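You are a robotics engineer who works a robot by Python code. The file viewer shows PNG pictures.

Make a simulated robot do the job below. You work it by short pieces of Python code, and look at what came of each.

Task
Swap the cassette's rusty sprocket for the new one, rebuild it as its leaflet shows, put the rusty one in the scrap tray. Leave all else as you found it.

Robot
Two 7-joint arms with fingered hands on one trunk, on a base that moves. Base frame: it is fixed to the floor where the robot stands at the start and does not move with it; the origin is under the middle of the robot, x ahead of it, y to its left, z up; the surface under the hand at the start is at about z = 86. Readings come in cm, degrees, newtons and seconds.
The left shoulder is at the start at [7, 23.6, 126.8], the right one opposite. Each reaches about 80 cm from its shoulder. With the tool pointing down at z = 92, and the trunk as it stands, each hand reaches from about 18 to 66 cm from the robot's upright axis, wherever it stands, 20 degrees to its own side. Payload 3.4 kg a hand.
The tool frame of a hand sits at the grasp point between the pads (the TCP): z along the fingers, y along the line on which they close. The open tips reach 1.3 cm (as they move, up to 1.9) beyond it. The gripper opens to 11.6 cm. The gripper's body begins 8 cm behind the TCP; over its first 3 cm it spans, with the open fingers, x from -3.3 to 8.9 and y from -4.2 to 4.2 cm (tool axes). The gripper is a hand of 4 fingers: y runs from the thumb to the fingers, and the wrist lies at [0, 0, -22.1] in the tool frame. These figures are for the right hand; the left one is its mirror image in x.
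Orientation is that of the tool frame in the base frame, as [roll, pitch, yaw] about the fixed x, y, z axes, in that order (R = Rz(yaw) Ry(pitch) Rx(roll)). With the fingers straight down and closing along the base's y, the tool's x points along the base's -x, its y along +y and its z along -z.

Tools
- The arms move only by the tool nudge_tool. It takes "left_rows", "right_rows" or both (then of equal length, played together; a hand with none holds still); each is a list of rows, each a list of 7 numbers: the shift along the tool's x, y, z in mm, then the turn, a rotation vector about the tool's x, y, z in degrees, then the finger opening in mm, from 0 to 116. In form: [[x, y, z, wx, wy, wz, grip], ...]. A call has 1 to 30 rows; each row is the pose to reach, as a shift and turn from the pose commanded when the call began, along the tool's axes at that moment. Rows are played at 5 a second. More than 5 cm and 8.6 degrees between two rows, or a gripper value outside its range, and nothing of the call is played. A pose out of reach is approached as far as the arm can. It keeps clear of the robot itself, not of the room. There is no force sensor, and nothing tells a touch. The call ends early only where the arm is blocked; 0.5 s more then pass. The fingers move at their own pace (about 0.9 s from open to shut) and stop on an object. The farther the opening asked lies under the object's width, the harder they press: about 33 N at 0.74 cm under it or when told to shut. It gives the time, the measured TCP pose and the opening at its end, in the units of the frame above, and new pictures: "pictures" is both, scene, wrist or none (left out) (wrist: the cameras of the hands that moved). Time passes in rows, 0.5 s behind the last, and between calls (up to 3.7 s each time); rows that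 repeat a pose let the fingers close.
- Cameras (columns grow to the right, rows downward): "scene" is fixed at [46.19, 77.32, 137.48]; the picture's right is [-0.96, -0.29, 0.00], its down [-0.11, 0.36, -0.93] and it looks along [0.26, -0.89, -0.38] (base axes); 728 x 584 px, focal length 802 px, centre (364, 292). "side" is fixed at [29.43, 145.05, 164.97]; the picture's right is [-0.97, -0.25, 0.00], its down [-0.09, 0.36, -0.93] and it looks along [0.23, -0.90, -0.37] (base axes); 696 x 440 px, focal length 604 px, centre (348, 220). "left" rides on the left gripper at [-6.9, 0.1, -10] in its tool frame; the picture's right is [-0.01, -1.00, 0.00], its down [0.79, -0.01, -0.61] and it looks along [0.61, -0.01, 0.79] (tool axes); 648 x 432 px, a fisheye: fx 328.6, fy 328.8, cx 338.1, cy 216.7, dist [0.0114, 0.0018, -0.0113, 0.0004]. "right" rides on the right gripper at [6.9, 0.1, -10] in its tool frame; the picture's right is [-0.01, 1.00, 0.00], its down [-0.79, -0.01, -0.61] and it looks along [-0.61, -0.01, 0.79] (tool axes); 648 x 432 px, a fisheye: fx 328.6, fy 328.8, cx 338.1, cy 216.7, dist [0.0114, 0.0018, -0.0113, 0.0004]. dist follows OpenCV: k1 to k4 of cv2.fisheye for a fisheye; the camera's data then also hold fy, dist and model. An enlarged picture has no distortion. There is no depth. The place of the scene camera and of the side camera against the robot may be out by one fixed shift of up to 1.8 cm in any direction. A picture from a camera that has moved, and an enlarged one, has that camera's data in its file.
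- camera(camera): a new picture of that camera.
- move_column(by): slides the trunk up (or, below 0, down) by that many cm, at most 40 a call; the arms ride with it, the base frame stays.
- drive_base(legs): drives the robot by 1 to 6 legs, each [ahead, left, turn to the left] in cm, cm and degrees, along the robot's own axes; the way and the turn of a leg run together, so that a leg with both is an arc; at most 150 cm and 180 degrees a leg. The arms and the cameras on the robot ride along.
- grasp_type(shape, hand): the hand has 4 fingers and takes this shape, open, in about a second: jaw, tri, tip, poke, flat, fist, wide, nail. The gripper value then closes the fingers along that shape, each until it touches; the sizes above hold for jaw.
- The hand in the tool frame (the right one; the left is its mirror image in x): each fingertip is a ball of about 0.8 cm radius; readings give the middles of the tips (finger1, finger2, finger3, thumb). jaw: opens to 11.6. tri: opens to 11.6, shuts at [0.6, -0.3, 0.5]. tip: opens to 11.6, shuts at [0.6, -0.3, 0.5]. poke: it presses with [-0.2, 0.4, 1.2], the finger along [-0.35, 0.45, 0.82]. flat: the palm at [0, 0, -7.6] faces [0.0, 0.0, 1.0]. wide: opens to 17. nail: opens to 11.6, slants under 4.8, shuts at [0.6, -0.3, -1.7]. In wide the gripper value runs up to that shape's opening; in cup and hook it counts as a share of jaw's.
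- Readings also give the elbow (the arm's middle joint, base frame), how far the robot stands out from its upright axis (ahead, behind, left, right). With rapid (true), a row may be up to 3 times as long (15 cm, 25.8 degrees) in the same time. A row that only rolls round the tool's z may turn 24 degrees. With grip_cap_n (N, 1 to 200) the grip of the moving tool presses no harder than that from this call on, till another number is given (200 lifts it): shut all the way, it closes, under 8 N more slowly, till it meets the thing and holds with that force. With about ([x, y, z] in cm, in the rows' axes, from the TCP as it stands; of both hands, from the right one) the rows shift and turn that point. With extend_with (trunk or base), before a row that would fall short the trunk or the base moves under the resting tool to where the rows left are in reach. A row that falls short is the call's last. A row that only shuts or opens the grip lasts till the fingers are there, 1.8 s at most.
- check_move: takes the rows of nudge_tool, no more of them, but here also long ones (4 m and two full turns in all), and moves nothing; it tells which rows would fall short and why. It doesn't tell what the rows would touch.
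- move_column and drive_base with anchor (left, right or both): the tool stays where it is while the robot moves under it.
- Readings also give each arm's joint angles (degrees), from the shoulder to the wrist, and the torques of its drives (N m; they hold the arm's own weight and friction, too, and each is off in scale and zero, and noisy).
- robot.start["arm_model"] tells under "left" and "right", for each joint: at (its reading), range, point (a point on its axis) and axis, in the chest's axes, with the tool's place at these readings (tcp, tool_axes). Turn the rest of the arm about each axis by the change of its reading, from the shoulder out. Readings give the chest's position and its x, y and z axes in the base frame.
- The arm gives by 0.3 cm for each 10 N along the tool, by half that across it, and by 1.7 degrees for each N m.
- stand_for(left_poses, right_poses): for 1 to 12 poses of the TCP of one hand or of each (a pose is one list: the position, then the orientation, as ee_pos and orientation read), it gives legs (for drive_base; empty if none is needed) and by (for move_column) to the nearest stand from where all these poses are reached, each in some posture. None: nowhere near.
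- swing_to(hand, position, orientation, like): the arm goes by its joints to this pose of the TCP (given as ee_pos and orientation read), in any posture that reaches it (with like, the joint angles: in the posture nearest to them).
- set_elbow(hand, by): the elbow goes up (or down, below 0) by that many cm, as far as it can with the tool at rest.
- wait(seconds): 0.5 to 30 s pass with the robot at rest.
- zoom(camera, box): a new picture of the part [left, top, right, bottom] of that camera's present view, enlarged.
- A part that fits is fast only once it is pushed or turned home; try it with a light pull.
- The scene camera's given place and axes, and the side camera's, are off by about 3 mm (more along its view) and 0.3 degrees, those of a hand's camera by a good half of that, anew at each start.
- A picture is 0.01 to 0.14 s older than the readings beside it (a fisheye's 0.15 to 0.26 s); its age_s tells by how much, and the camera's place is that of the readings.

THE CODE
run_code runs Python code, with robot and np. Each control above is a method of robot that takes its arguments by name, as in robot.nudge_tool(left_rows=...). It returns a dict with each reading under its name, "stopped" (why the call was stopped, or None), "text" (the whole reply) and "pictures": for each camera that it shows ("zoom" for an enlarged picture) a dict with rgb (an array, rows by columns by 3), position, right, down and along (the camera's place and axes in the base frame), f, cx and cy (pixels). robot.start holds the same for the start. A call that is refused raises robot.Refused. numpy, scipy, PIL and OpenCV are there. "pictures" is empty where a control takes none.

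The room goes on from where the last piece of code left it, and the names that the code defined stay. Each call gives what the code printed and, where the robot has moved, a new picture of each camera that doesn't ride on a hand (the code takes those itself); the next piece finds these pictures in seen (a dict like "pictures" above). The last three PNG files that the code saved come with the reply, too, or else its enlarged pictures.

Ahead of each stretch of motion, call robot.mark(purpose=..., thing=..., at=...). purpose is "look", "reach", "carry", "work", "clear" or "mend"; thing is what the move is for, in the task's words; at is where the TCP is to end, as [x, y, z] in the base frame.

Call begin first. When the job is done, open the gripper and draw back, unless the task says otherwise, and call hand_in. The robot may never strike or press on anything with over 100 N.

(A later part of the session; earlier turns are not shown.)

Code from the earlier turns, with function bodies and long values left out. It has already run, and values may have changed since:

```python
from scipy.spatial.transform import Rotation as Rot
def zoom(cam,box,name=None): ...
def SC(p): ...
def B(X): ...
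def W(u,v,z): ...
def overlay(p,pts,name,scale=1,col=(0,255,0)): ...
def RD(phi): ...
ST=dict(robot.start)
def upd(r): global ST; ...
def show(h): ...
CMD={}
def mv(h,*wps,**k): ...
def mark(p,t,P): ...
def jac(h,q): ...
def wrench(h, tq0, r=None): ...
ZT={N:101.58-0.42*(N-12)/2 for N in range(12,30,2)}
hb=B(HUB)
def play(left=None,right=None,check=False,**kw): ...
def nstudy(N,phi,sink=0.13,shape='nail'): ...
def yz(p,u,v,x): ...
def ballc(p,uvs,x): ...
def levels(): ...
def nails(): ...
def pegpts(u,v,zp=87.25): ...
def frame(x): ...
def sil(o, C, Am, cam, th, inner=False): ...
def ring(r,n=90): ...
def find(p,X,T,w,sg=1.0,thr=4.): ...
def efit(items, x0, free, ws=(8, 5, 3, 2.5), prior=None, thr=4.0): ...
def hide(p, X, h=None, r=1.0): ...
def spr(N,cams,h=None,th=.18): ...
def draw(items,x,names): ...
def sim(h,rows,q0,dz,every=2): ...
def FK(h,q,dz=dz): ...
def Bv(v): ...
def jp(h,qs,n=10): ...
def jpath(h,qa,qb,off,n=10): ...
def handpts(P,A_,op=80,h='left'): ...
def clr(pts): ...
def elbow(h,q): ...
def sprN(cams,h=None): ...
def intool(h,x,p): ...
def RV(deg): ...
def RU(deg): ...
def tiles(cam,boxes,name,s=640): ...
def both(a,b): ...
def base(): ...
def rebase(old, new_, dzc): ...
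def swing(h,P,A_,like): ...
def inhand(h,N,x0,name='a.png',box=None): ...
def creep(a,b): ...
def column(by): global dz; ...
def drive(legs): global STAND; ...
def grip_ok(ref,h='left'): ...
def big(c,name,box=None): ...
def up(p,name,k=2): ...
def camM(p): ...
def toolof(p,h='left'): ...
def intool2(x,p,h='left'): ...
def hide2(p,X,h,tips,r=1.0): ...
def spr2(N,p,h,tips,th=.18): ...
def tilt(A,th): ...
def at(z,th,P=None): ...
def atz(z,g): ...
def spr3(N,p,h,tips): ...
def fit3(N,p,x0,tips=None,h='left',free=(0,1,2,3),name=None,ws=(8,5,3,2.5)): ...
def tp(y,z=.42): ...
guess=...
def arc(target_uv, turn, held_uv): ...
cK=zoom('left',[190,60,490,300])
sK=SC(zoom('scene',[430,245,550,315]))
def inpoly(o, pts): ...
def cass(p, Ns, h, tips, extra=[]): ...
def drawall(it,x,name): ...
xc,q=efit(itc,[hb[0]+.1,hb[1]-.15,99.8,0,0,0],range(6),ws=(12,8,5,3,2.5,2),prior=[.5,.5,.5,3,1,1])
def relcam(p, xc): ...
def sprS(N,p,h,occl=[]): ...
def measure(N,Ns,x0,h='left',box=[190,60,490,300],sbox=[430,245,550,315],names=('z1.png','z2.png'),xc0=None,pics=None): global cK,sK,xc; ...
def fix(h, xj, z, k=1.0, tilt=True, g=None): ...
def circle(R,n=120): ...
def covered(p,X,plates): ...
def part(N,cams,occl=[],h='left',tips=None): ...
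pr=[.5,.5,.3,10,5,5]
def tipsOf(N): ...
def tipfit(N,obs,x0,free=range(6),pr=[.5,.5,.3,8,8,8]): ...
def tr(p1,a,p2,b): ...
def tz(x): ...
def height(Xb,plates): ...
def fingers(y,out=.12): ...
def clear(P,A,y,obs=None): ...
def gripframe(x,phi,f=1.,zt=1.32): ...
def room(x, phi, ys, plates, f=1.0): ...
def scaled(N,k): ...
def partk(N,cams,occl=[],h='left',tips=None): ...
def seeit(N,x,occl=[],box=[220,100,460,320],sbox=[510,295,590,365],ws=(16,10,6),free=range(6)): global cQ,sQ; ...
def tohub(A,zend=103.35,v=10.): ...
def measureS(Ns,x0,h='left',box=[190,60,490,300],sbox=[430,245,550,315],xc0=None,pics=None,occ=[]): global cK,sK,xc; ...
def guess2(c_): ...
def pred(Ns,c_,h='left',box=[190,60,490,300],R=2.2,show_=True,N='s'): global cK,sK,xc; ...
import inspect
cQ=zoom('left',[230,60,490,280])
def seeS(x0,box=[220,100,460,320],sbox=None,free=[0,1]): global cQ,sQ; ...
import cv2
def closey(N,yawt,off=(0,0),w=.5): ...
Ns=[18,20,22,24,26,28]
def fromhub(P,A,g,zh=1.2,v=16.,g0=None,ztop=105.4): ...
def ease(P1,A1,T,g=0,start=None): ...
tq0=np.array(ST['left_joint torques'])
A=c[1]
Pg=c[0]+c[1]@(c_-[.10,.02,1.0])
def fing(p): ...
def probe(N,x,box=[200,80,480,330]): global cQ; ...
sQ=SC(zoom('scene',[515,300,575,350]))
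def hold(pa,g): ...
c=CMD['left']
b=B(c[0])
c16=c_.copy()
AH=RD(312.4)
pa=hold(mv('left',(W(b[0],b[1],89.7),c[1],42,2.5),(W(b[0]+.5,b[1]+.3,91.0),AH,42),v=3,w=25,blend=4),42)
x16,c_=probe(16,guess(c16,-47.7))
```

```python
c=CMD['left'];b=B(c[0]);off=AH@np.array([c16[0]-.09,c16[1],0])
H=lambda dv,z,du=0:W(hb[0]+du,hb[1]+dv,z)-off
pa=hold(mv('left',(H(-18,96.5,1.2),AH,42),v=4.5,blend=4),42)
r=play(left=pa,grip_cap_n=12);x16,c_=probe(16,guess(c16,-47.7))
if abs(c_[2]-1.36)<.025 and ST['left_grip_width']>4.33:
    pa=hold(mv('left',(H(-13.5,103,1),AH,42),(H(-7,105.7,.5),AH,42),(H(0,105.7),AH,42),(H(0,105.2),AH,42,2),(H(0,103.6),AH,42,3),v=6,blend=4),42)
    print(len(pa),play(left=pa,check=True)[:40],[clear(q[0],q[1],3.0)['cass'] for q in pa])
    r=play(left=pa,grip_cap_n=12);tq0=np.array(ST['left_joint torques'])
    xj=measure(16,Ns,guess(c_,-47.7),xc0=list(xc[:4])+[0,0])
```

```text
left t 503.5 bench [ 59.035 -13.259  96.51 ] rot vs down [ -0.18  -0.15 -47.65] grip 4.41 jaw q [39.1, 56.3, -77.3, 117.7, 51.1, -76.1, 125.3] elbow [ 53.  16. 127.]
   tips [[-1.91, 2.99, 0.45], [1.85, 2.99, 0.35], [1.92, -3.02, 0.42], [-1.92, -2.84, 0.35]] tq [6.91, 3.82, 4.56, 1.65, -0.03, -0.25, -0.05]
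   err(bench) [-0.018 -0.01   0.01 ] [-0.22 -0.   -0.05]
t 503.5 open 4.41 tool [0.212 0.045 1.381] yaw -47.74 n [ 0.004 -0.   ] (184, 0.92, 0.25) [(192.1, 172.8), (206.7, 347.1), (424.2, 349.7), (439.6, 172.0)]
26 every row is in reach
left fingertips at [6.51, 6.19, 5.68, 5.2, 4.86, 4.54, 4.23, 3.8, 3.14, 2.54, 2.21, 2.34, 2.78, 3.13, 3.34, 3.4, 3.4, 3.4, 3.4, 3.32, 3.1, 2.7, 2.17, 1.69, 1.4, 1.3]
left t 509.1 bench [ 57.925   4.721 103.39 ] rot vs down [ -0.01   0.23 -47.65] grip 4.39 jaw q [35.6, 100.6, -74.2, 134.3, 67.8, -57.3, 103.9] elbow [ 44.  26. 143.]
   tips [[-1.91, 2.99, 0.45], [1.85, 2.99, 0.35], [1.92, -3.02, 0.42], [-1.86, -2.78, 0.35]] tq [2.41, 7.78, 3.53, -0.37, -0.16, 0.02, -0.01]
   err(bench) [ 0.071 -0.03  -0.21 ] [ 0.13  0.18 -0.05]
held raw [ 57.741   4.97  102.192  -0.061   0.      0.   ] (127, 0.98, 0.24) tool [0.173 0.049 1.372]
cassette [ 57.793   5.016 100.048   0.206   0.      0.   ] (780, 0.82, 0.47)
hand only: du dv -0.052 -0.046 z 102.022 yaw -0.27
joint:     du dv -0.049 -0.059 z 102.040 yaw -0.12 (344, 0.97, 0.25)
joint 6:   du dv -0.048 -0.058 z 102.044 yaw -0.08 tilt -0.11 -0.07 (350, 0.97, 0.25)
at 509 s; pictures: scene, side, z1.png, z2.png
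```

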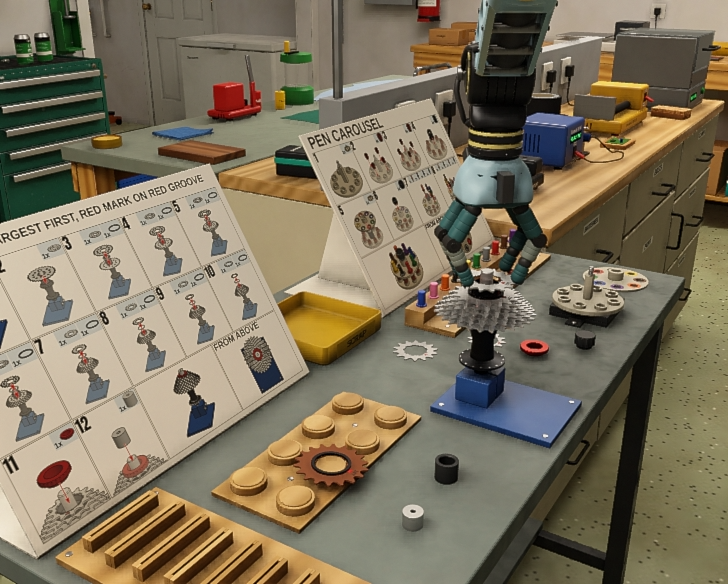

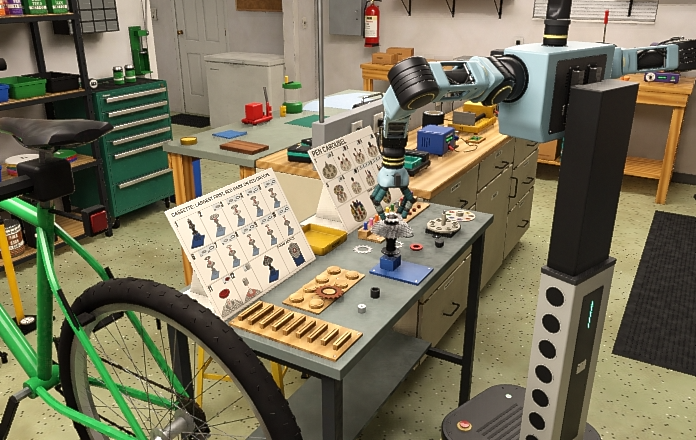

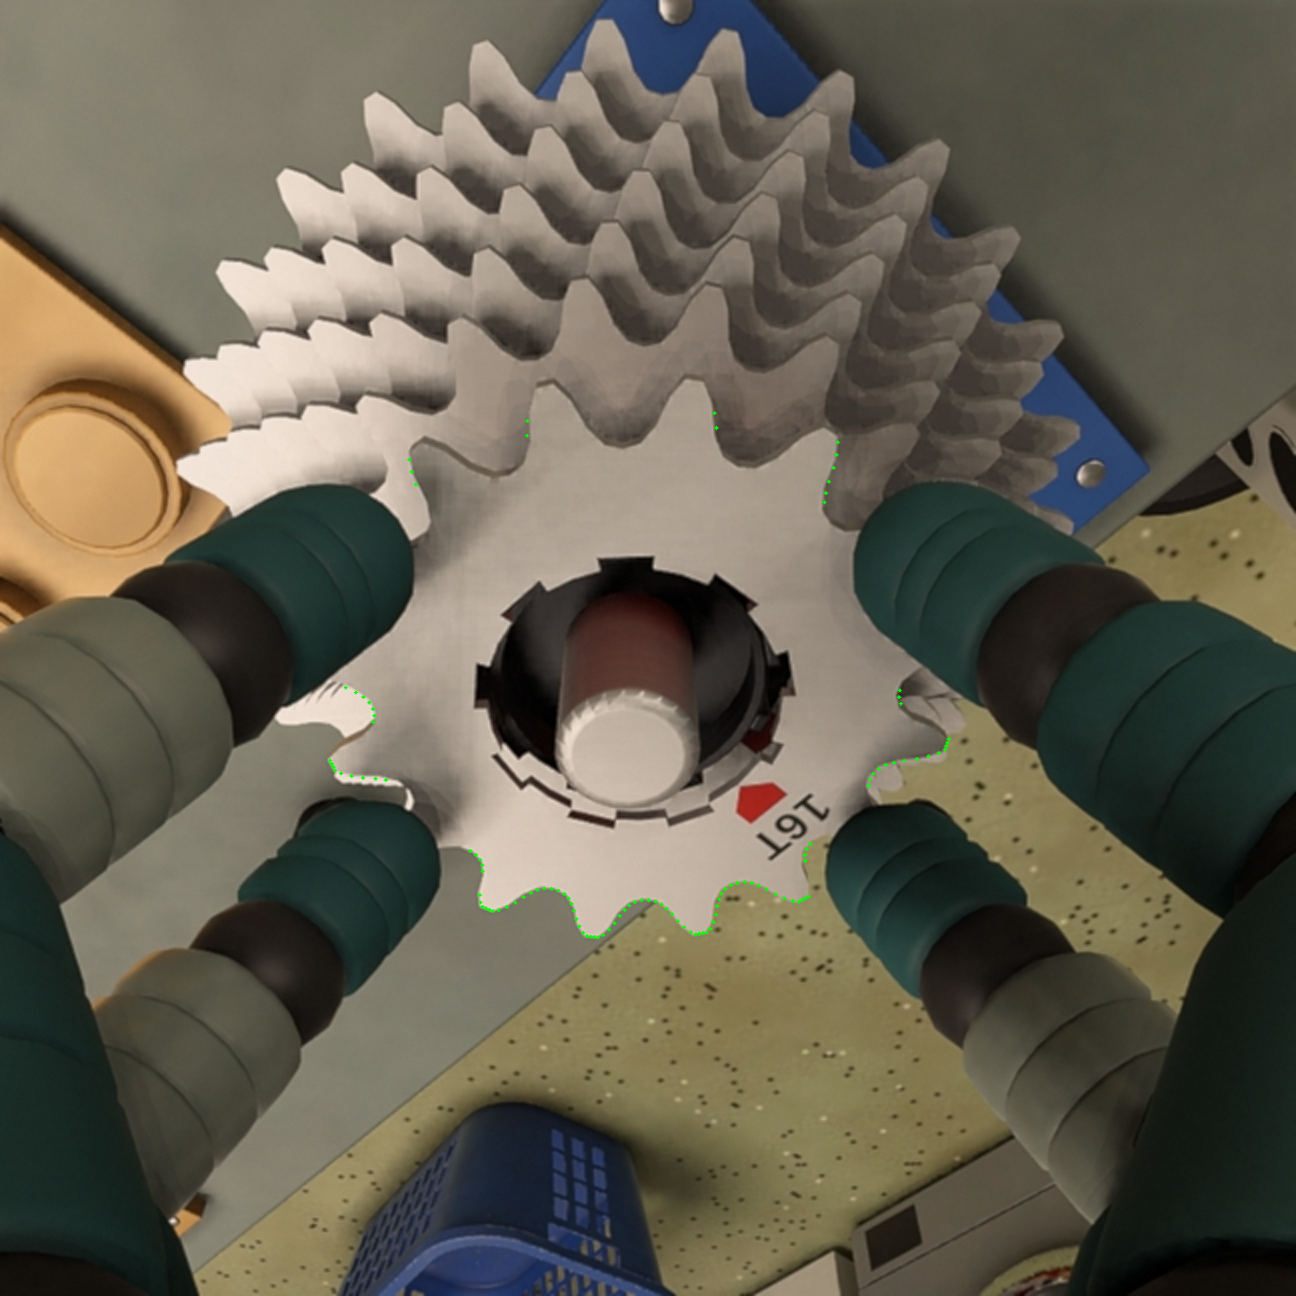

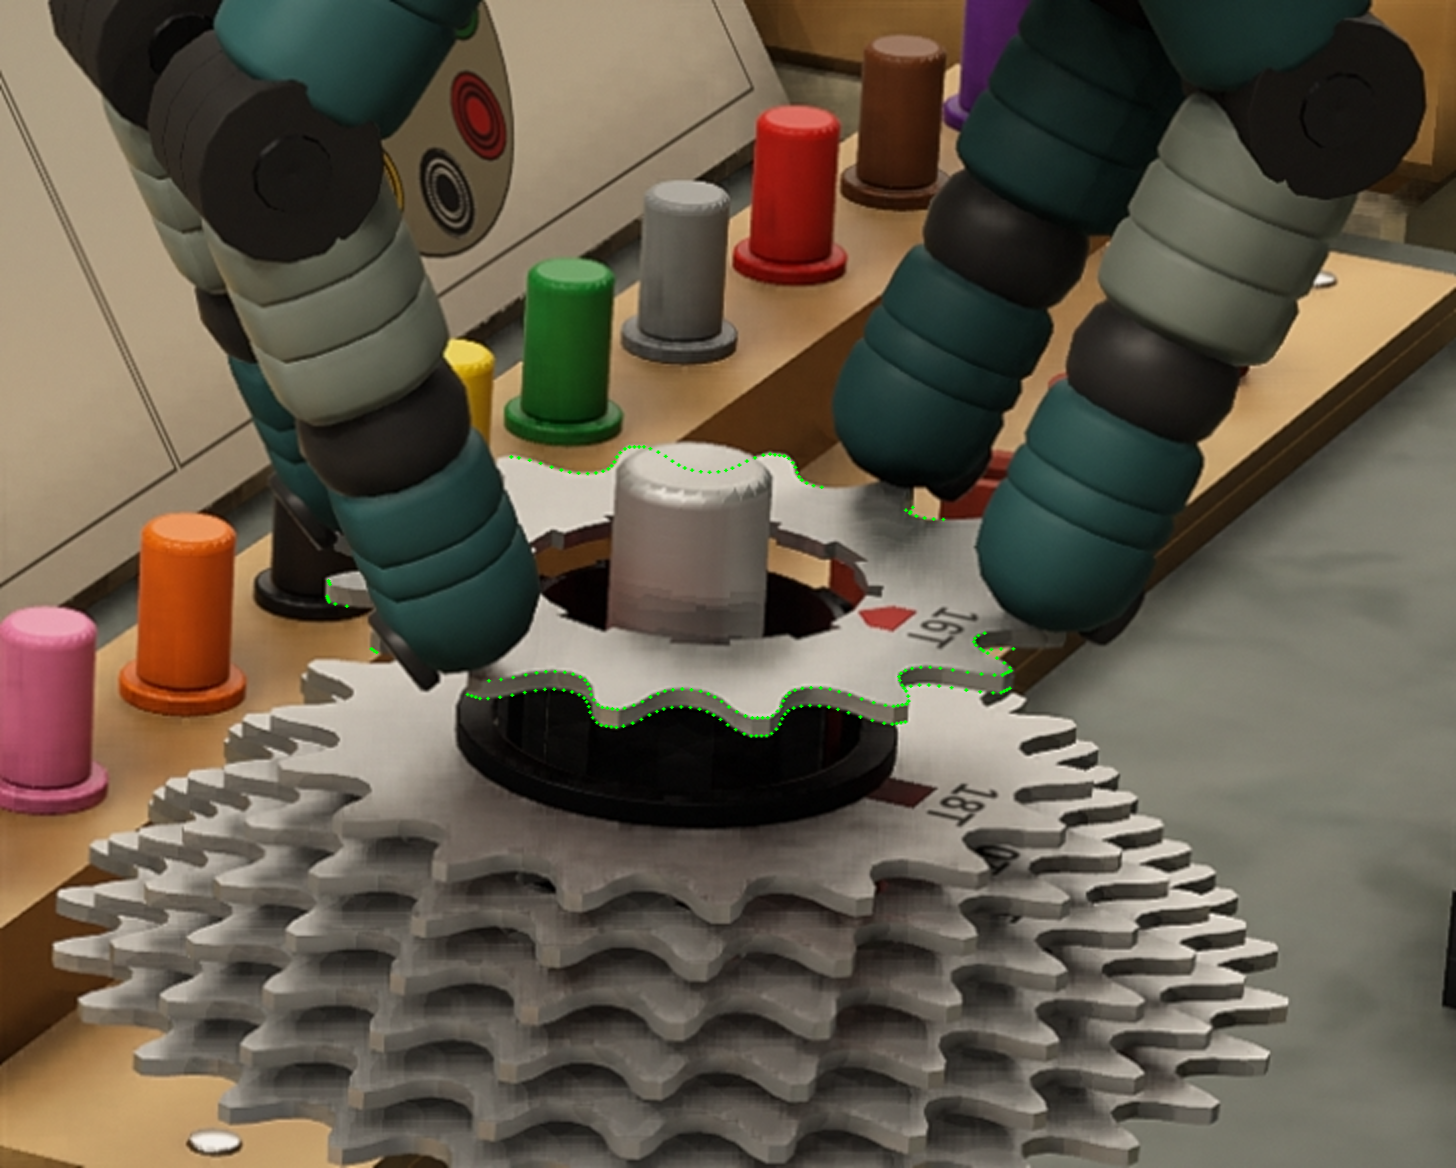

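```python
mark('work','16T sprocket',W(hb[0],hb[1],102.1))
e=fix('left',xj,101.88,tilt=False,g=42.);r=play(left=[e,e],grip_cap_n=12)
xj=measure(16,Ns,guess([.18,.049,1.372],-47.7),xc0=list(xc[:4])+[0,0])
```

```text
left t 510.3 bench [ 57.829   4.767 103.51 ] rot vs down [  0.13   0.28 -47.75] grip 4.39 jaw q [35.5, 100.4, -74.1, 134.2, 67.7, -57.4, 104.0] elbow [ 44.  26. 143.]
   tips [[-1.91, 2.99, 0.45], [1.85, 2.99, 0.35], [1.92, -3.02, 0.42], [-1.86, -2.78, 0.35]] tq [3.41, 7.07, 3.95, -0.1, -0.09, -0.13, 0.0]
   err(bench) [-0.073 -0.042  0.074] [ 0.27  0.14 -0.23]
held raw [ 57.957   4.751 102.015  -0.047   0.      0.   ] (126, 0.97, 0.25) tool [0.172 0.047 1.374]
cassette [57.969  5.202 99.669 -2.301  0.     0.   ] (313, 0.75, 0.61)
hand only: du dv -0.012 -0.451 z 102.224 yaw 2.25
joint:     du dv -0.003 -0.441 z 102.209 yaw 2.27 (174, 0.94, 0.27)
joint 6:   du dv -0.001 -0.440 z 102.205 yaw 2.32 tilt -0.06 0.21 (182, 0.95, 0.27)
at 510 s; pictures: scene, side, z1.png, z2.png
```

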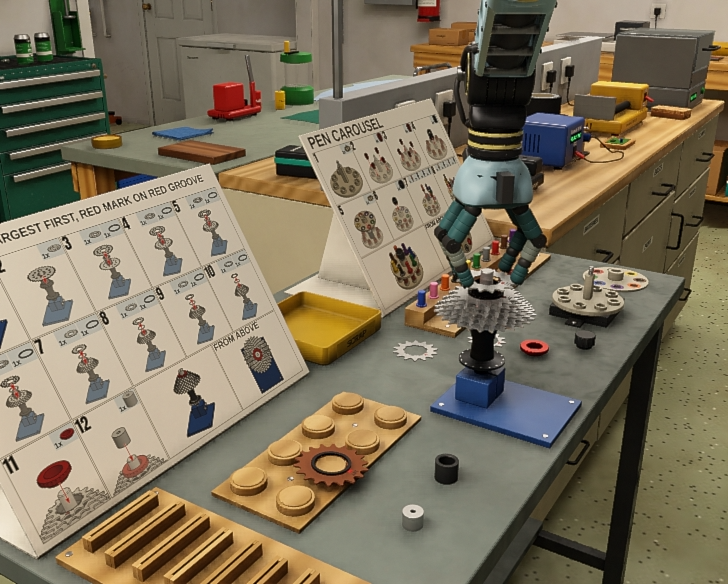

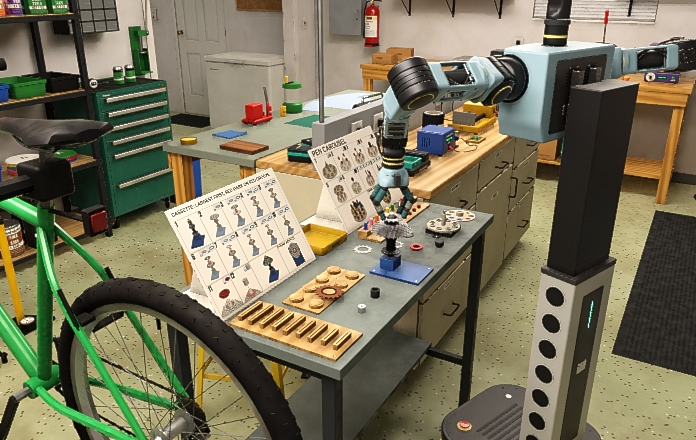

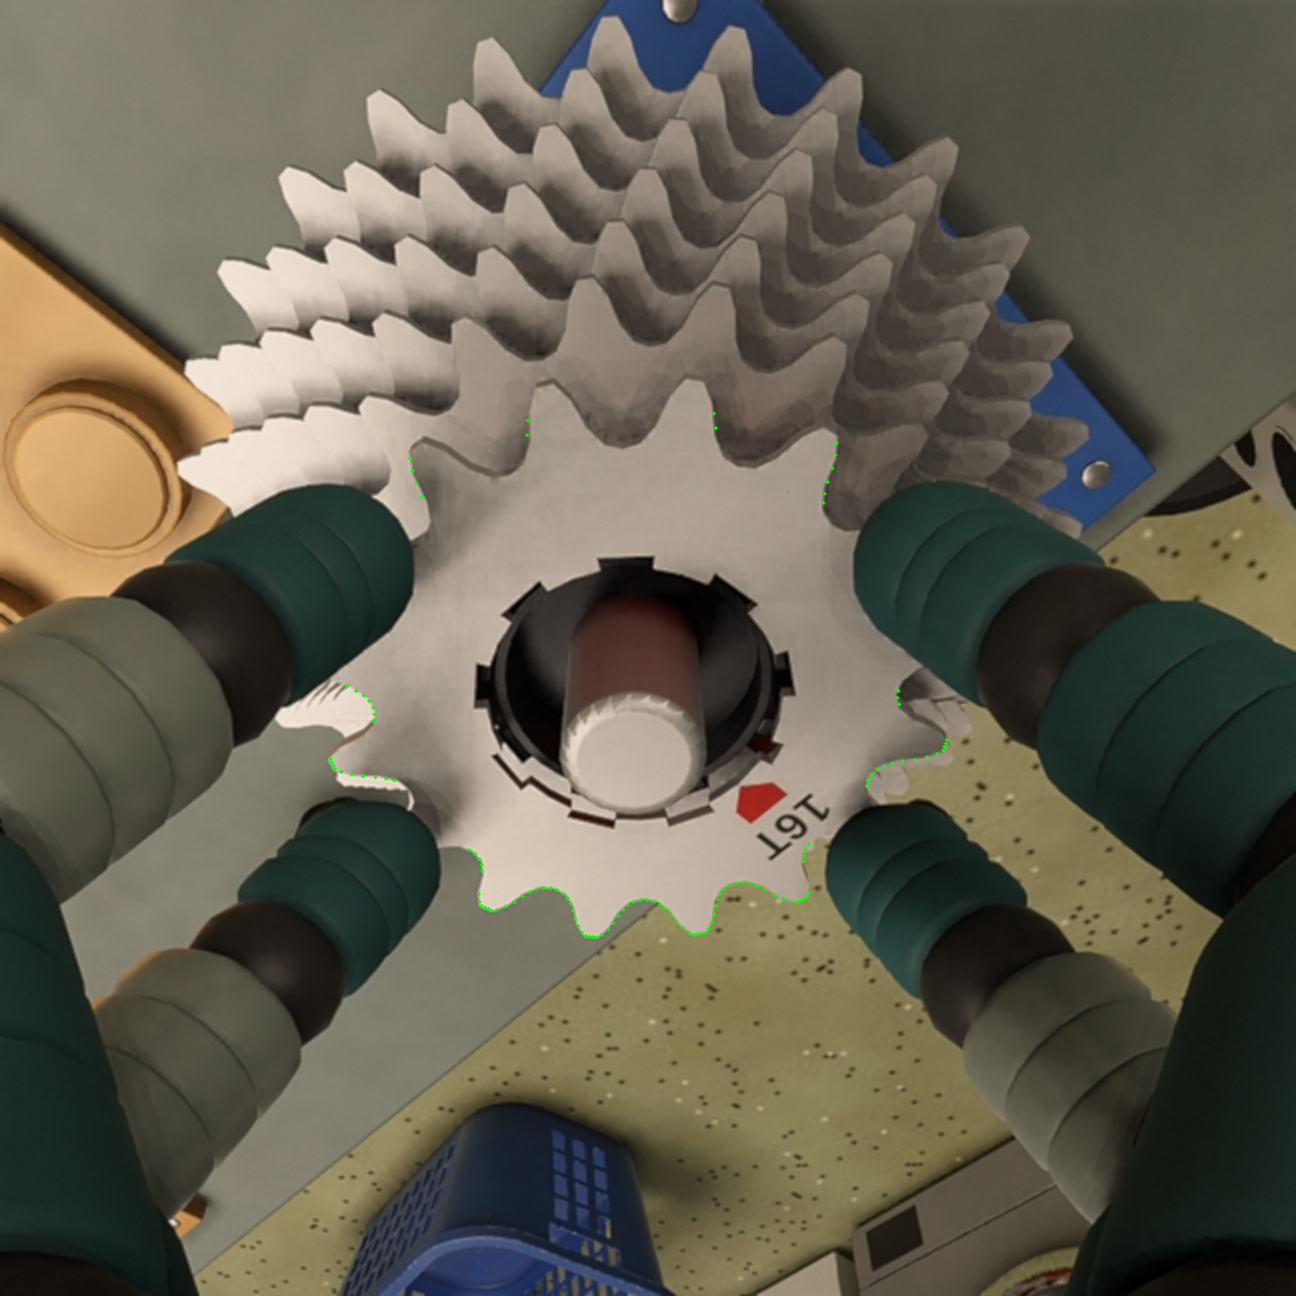

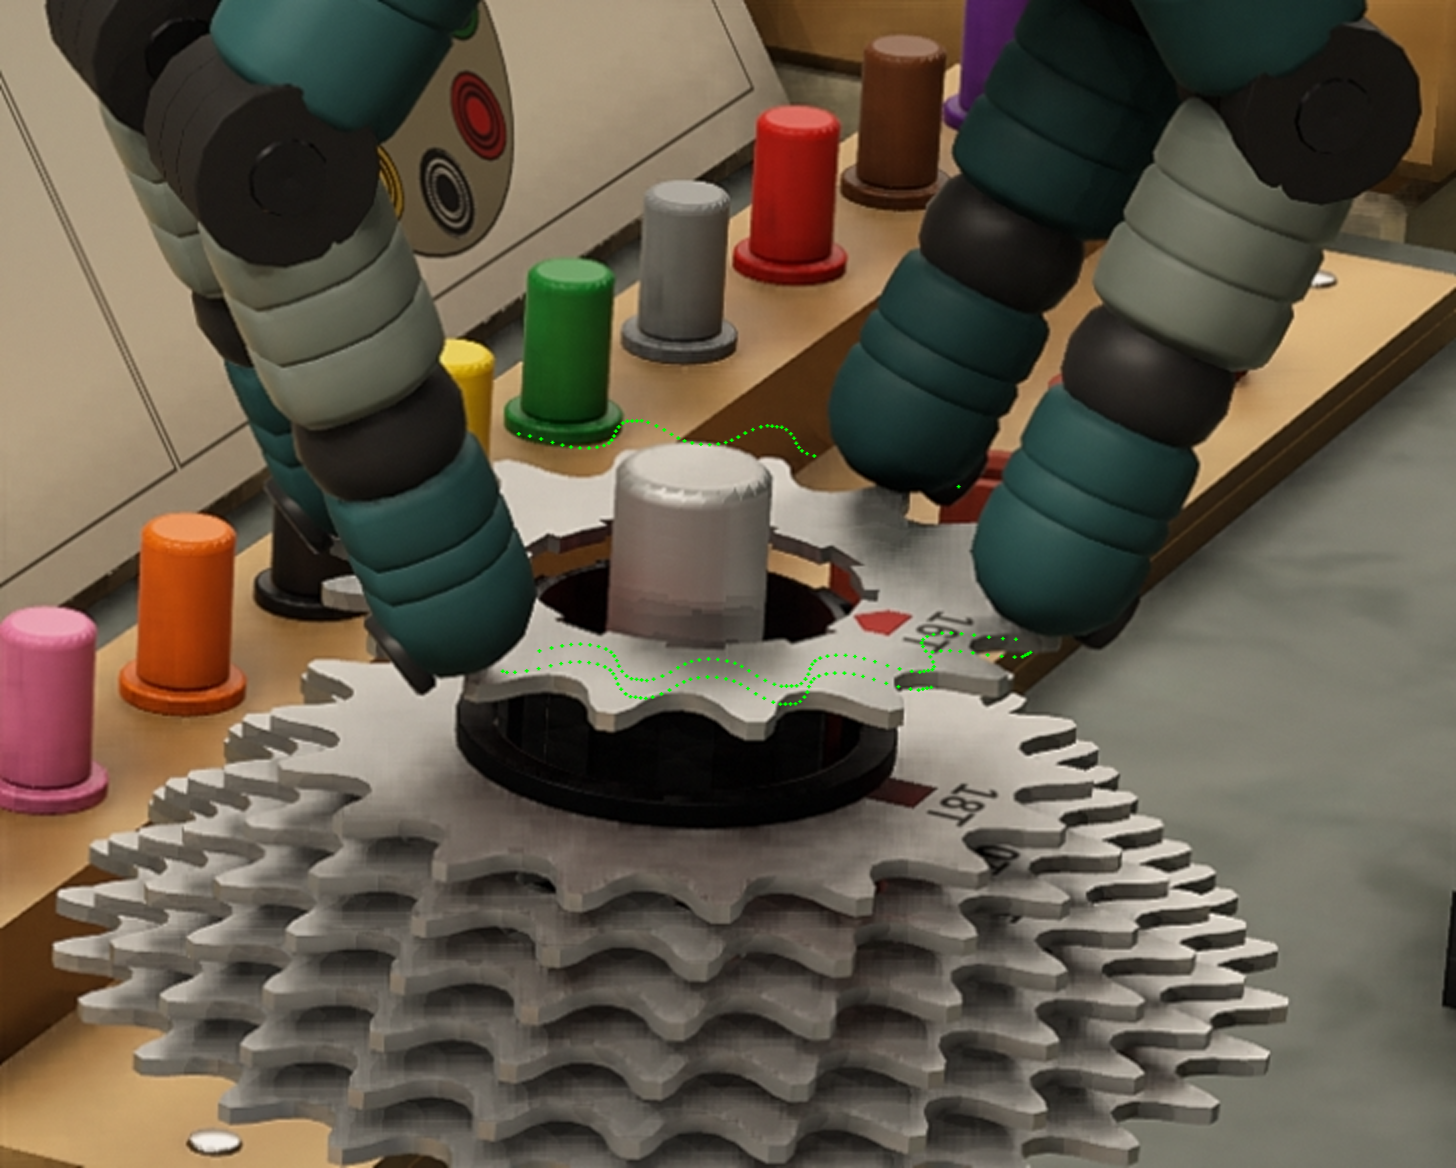

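```python
def cassfit(p,Ns,occl,d0,h='left'):
    itc=cass(p,Ns,h,ST[h+'_fingertips'],occl);best=None
    for dd in ([0,0,0],[.1,0,0],[-.1,0,0],[0,.1,0],[0,-.1,0],[0,0,.15],[0,0,-.15]):
        x0=np.r_[np.array([hb[0],hb[1],ZT[20]-.022])+d0+dd,0,0,0]
        x,q=efit(itc,x0,[0,1,2,3],ws=(10,6,4,3,2.5,2))
        if best is None or q[0]*q[1]>best[1][0]*best[1][1]: best=(x,q)
    return best
def measure2(N,Ns,c_,yt,zexp,box=[190,60,490,300],sbox=[430,245,550,315]):
    global cK,sK
    cK=zoom('left',box);sK=SC(zoom('scene',sbox));cK['hand']=True
    P_,A_=toolof(cK);x0=guess(c_,yt);x0[:3]=B(P_+A_@np.array(c_))
    x,q=efit(spr3(N,cK,'left',ST['left_fingertips']),x0,[0,1,2,3],ws=(12,8,5,3,2.5),prior=[.5,.5,.5,3,2,2])
    xc0,q=cassfit(cK,Ns,[(N,)+frame(x),(2.1,)+frame([hb[0],hb[1],ZT[Ns[0]]+.24,0,0,0])],x[:3]-[hb[0],hb[1],zexp])
    return measure(N,Ns,x,box=box,sbox=sbox,xc0=xc0,pics=True)
xj=measure2(16,Ns,[.172,.047,1.374],-47.7,101.98)
```

```text
held raw [ 57.957   4.751 102.015  -0.051   0.      0.   ] (126, 0.98, 0.25) tool [0.172 0.047 1.374]
cassette [ 57.997   4.725 100.022   0.206   0.      0.   ] (765, 0.84, 0.44)
hand only: du dv -0.040 0.026 z 101.871 yaw -0.26
joint:     du dv -0.007 -0.061 z 101.987 yaw -0.15 (342, 0.95, 0.26)
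joint 6:   du dv -0.005 -0.061 z 101.990 yaw -0.14 tilt -0.06 -0.09 (347, 0.95, 0.25)
at 510 s; pictures: z1.png, z2.png
```

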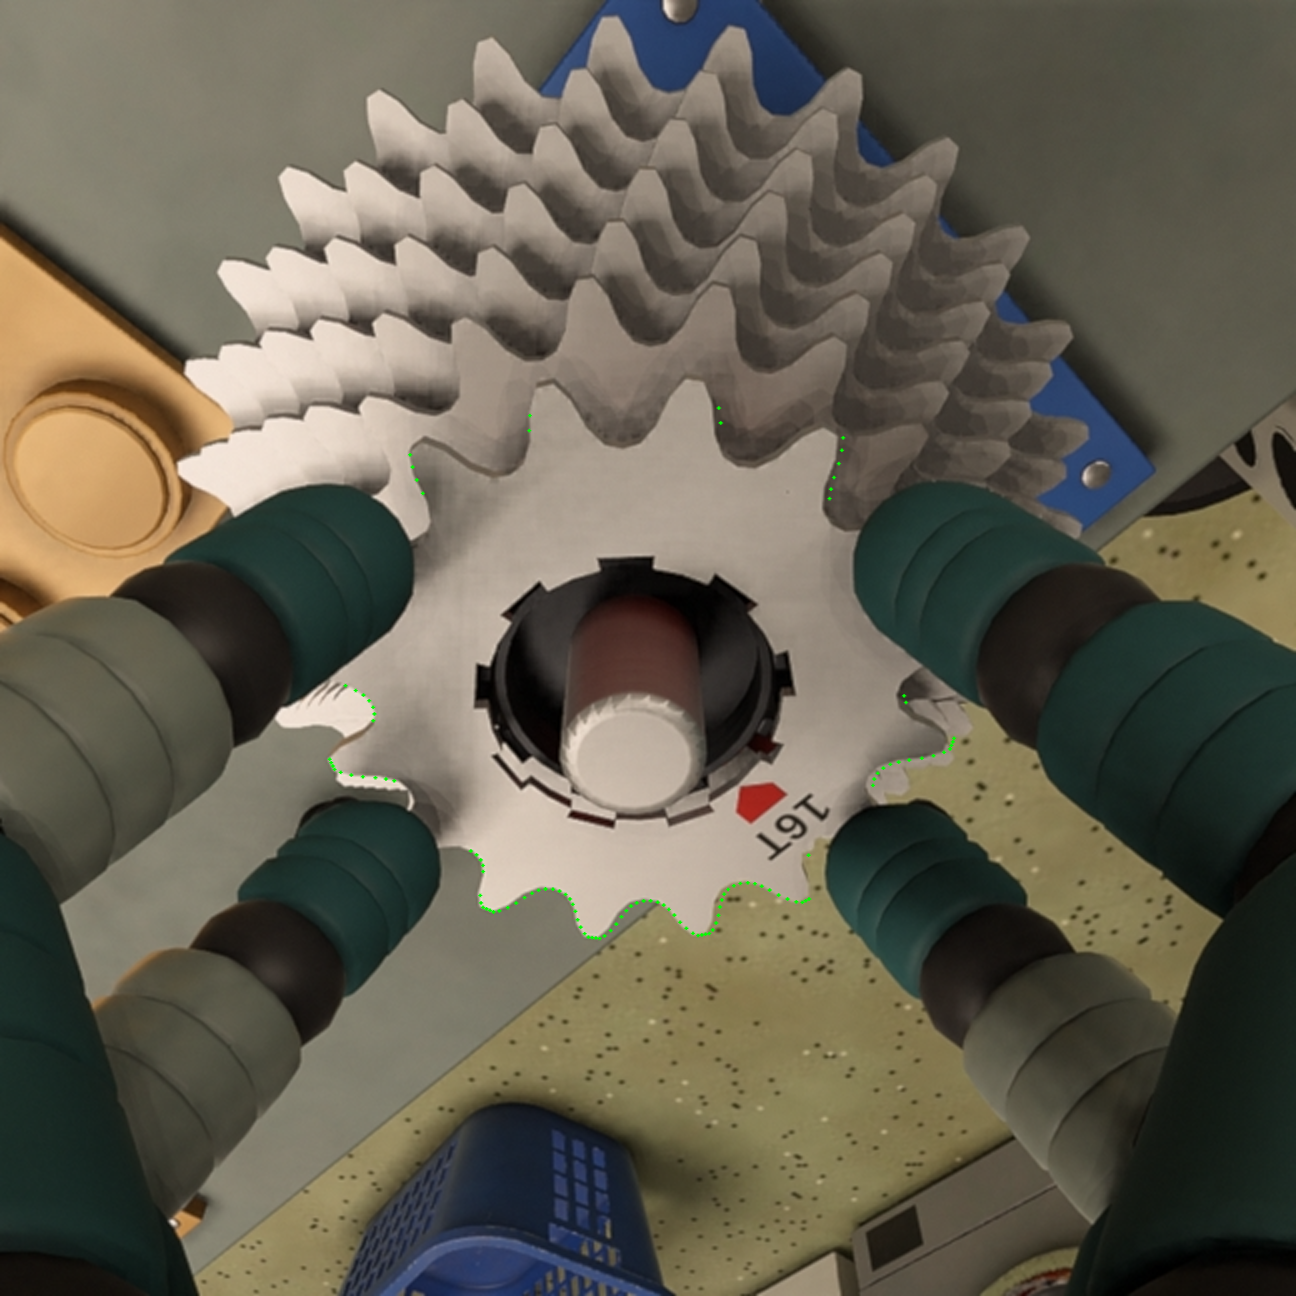

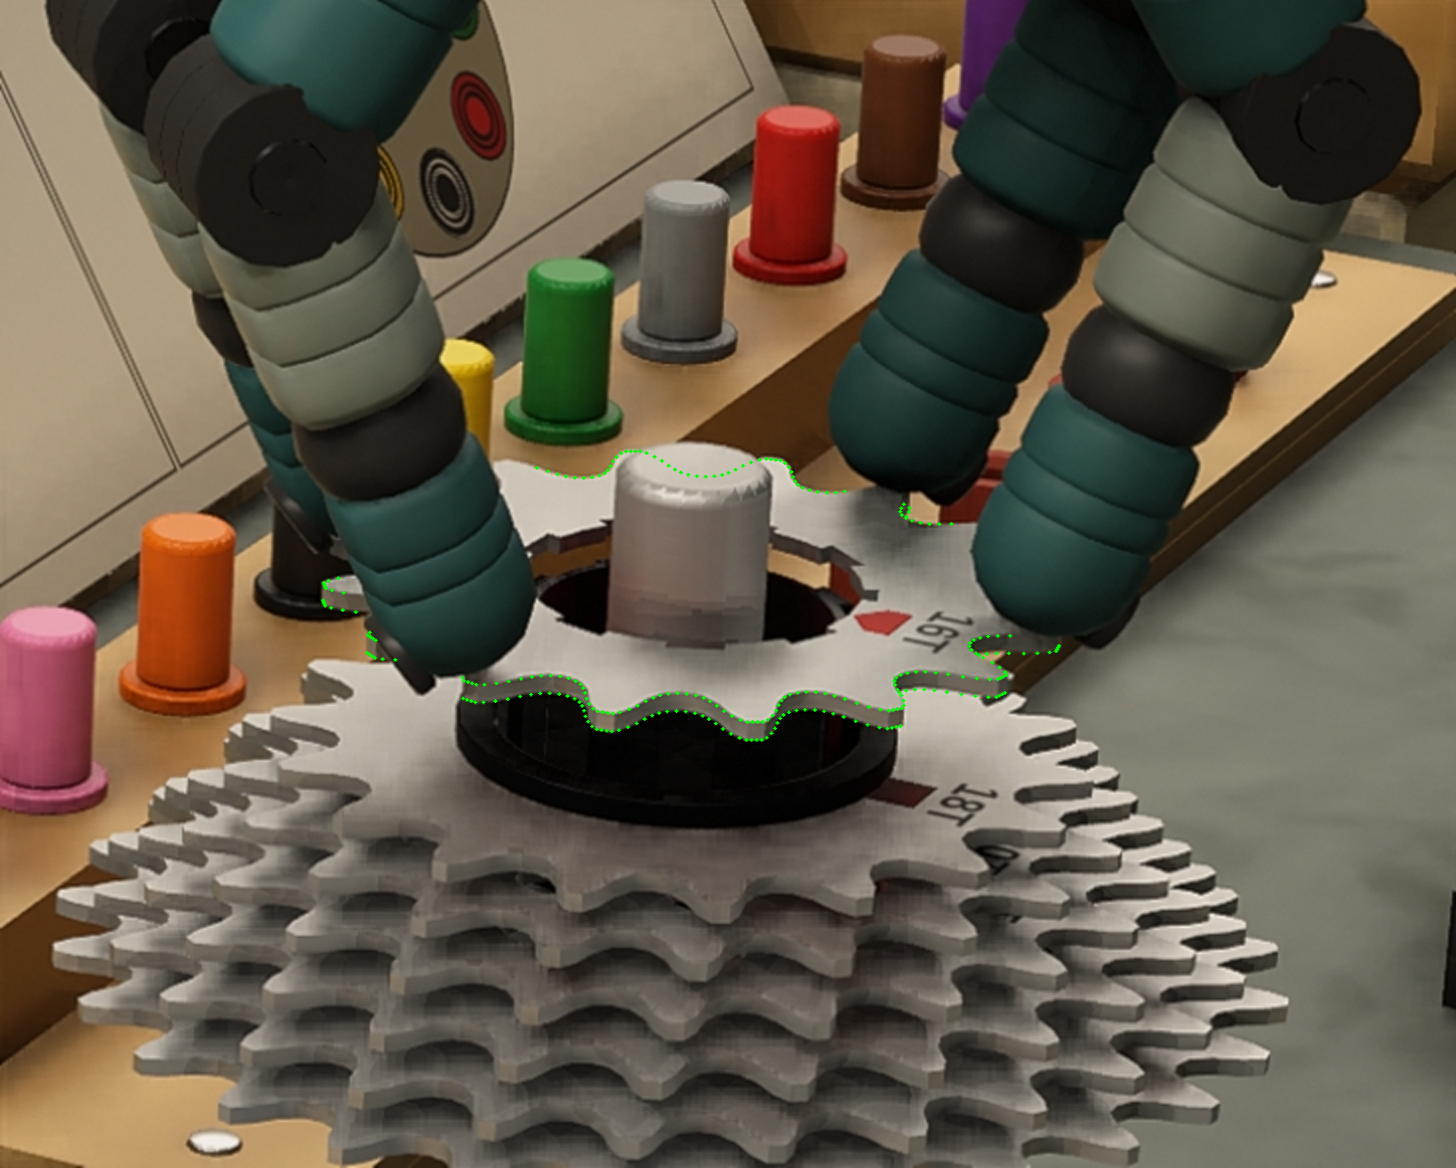

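```python
def full(N,Ns,xj,names=('z1.png','z2.png'),ret=False):
    tips=ST['left_fingertips'];X0=[hb[0],hb[1],ZT[20]-.022,0,0,0]
    c2=relcam(cK,xc);c2['position']=c2['position']-[0,0,.022];piv=W(hb[0],hb[1],101.)
    def cam(y):
        R=Rot.from_rotvec(np.radians(y[3:6])).as_matrix();q=dict(c2)
        for k in('right','down','along'): q[k]=R@np.array(c2[k])
        q['position']=piv+R@(np.array(c2['position'])-piv)+W(*y[:3]);return q
    base_=cass(c2,Ns,'left',tips,[(N if N!='s' else 2.2,)+frame(xj)]+([(2.1,)+frame([hb[0],hb[1],ZT[Ns[0]]+.24,0,0,0])] if N!='s' else []))(np.array(X0))
    Xc=np.vstack([b[1] for b in base_]);Tc=np.vstack([b[2] for b in base_]);mc=np.concatenate([b[3] for b in base_])
    def it(x):
        q=cam(x[6:])
        if N=='s': return part('s',[q,sK])(x[:6])+[(q,Xc,Tc,mc)]
        return spr3(N,q,'left',tips)(x[:6])+sprS(N,sK,'left')(x[:6])+[(q,Xc,Tc,mc)]
    best=None
    for dz_ in (0,.06,.12,-.06):
        x,q=efit(it,np.r_[xj,0,0,dz_,0,0,0],range(12),ws=(6,4,3,2.5,2),prior=[.5,.5,.5,3,2,2,.5,.5,.5,.4,.4,1])
        if best is None or q[0]*q[1]>best[1][0]*best[1][1]: best=(x,q)
        print('   full du dv %.3f %.3f z %.3f yaw %.2f tilt %.2f %.2f'%(x[0]-hb[0],x[1]-hb[1],*x[2:6]),'cam',x[6:].round(3),q)
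    x,q=best;o=it(x);overlay(o[0][0],np.r_[o[0][1][o[0][3]],Xc[mc]],names[0],2);overlay(sK,o[1][1][o[1][3]],names[1],2);return x[:6]
import time;t0=time.time();xf=full(16,Ns,xj);print(time.time()-t0)
```

```text
full du dv -0.021 -0.021 z 102.006 yaw -0.09 tilt -0.02 -0.10 cam [ 0.029 -0.032  0.083  0.89   0.572  0.09 ] (1178, 0.89, 0.4)
   full du dv -0.022 -0.020 z 102.006 yaw -0.10 tilt -0.02 -0.09 cam [ 0.028 -0.033  0.085  0.895  0.56   0.095] (1177, 0.89, 0.41)
   full du dv -0.021 -0.021 z 102.006 yaw -0.10 tilt -0.02 -0.09 cam [ 0.028 -0.033  0.083  0.891  0.559  0.098] (1178, 0.89, 0.4)
   full du dv -0.021 -0.021 z 102.006 yaw -0.09 tilt -0.02 -0.10 cam [ 0.028 -0.032  0.083  0.888  0.566  0.089] (1177, 0.89, 0.4)
15.81423306465149
at 510 s; pictures: z1.png, z2.png
```

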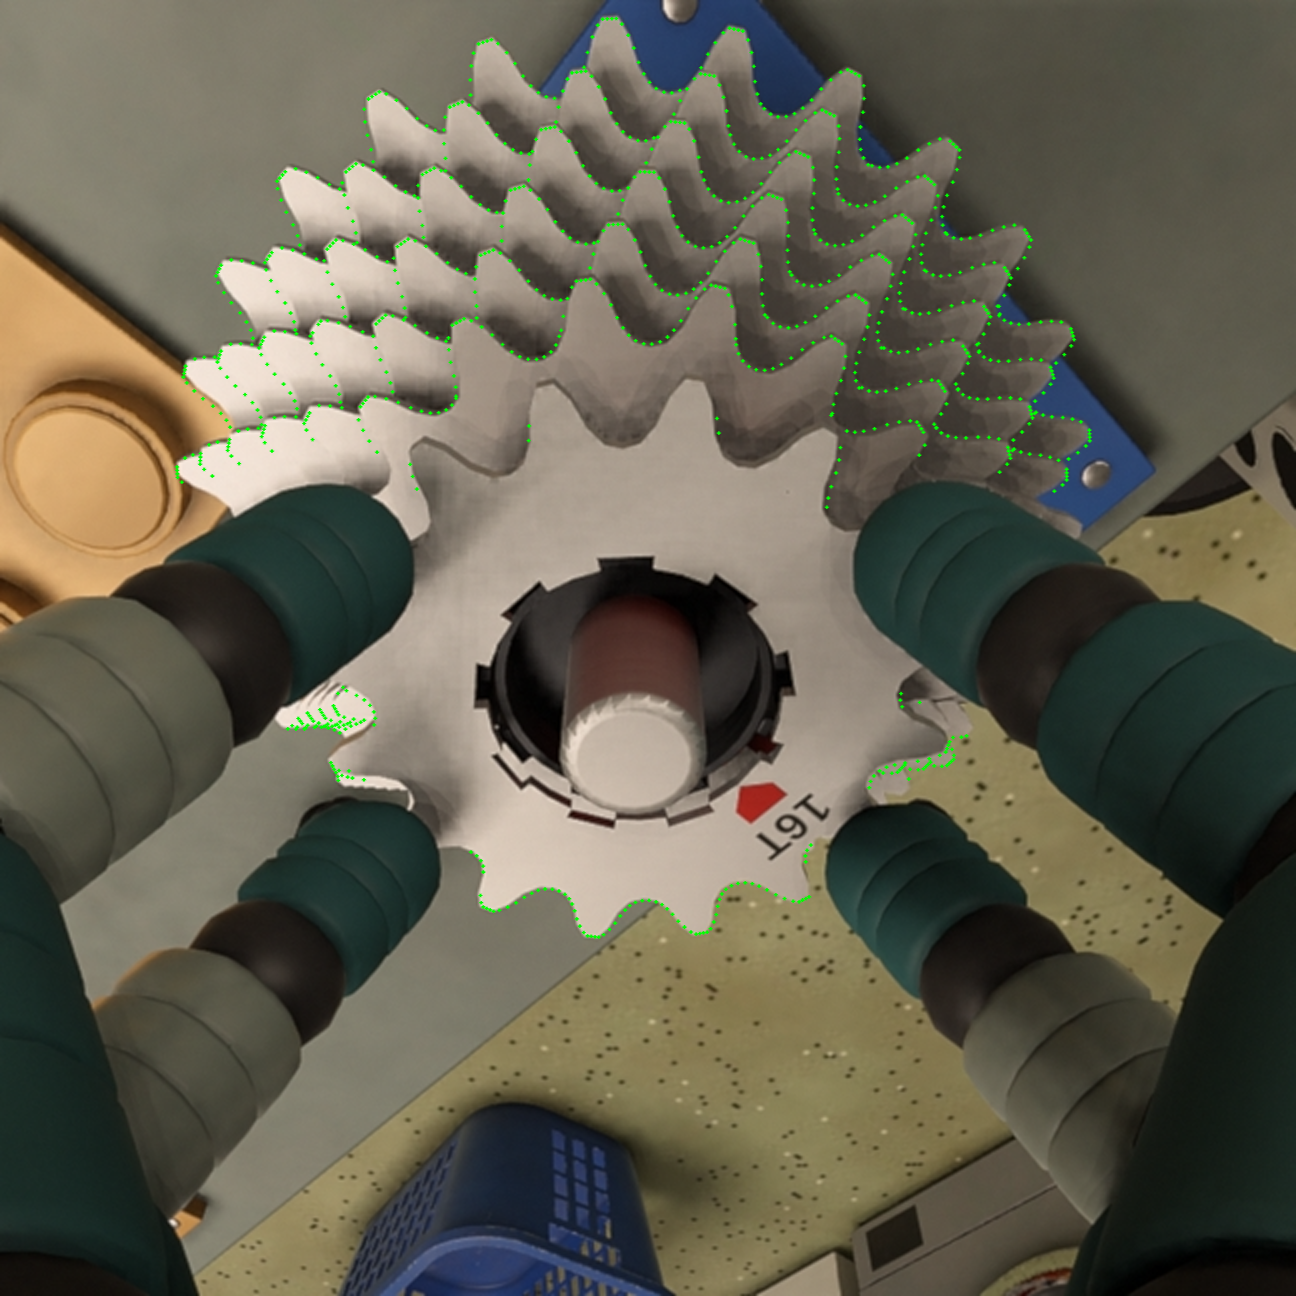

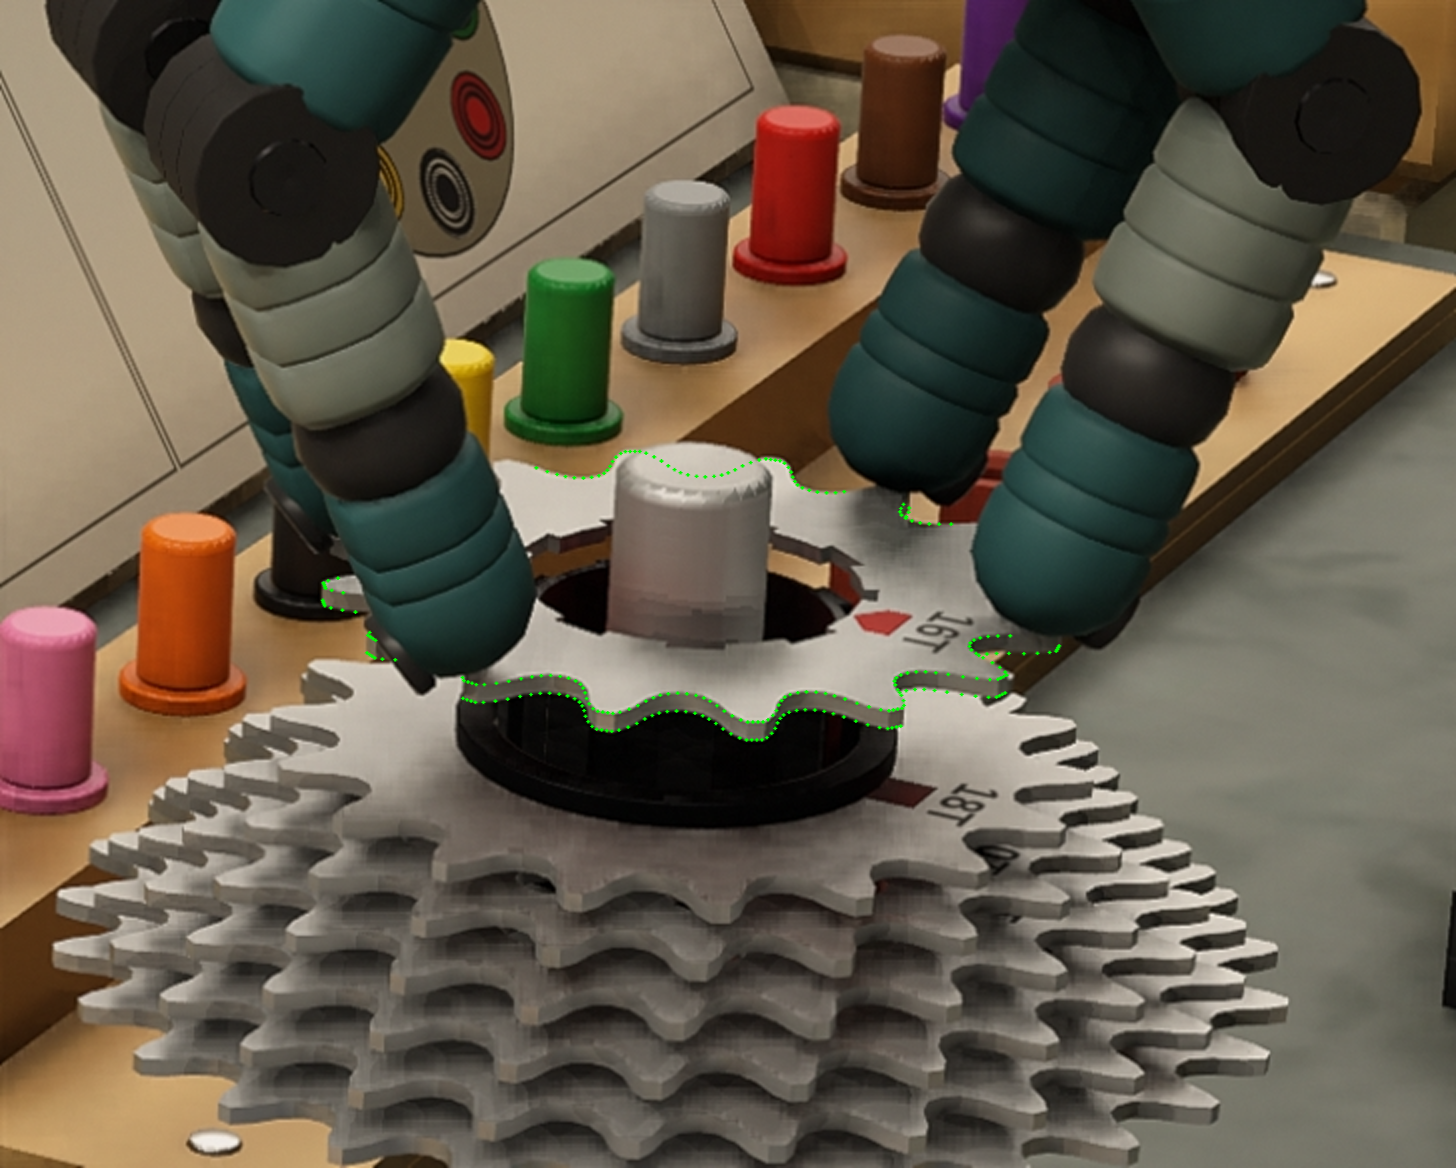

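```python
src=inspect.getsource(full).replace('(0,.06,.12,-.06)','(.04,)');exec(src)
e=fix('left',xf,101.8,tilt=False,g=42.)
pa=hold(mv('left',(e[0],e[1],42,1.),(e[0]-[0,0,.55],e[1],42,1.2),blend=1),42)
r=play(left=pa,grip_cap_n=12);print(wrench('left',tq0))
xj=measure2(16,Ns,[.172,.047,1.374],-47.7,101.3);xf=full(16,Ns,xj)
```

```text
left t 511.3 bench [ 57.862   4.87  102.72 ] rot vs down [  0.08   0.19 -47.65] grip 4.39 jaw q [35.0, 99.5, -74.6, 133.2, 66.7, -56.7, 104.2] elbow [ 44.  25. 142.]
   tips [[-1.91, 2.99, 0.45], [1.85, 2.99, 0.35], [1.92, -3.02, 0.42], [-1.86, -2.78, 0.35]] tq [2.55, 7.11, 3.52, -0.14, -0.11, -0.08, -0.03]
   err(bench) [-0.06   0.041  0.04 ] [ 0.18  0.09 -0.22]
[ 0.12 -0.82  0.05  0.13  0.11 -0.02]
held raw [ 57.767   4.904 101.411   0.027   0.      0.   ] (100, 0.97, 0.25) tool [0.165 0.049 1.366]
cassette [57.697  4.92  99.879  0.376  0.     0.   ] (805, 0.81, 0.52)
hand only: du dv 0.070 -0.015 z 101.410 yaw -0.35
joint:     du dv 0.011 0.045 z 101.317 yaw -0.22 (312, 0.96, 0.25)
joint 6:   du dv 0.011 0.047 z 101.322 yaw -0.19 tilt -0.07 -0.08 (316, 0.97, 0.25)
   full du dv 0.027 0.022 z 101.309 yaw -0.07 tilt -0.05 -0.11 cam [-0.    -0.008 -0.084  0.679  0.854  0.206] (1185, 0.87, 0.27)
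at 511 s; pictures: scene, side, z1.png, z2.png
```

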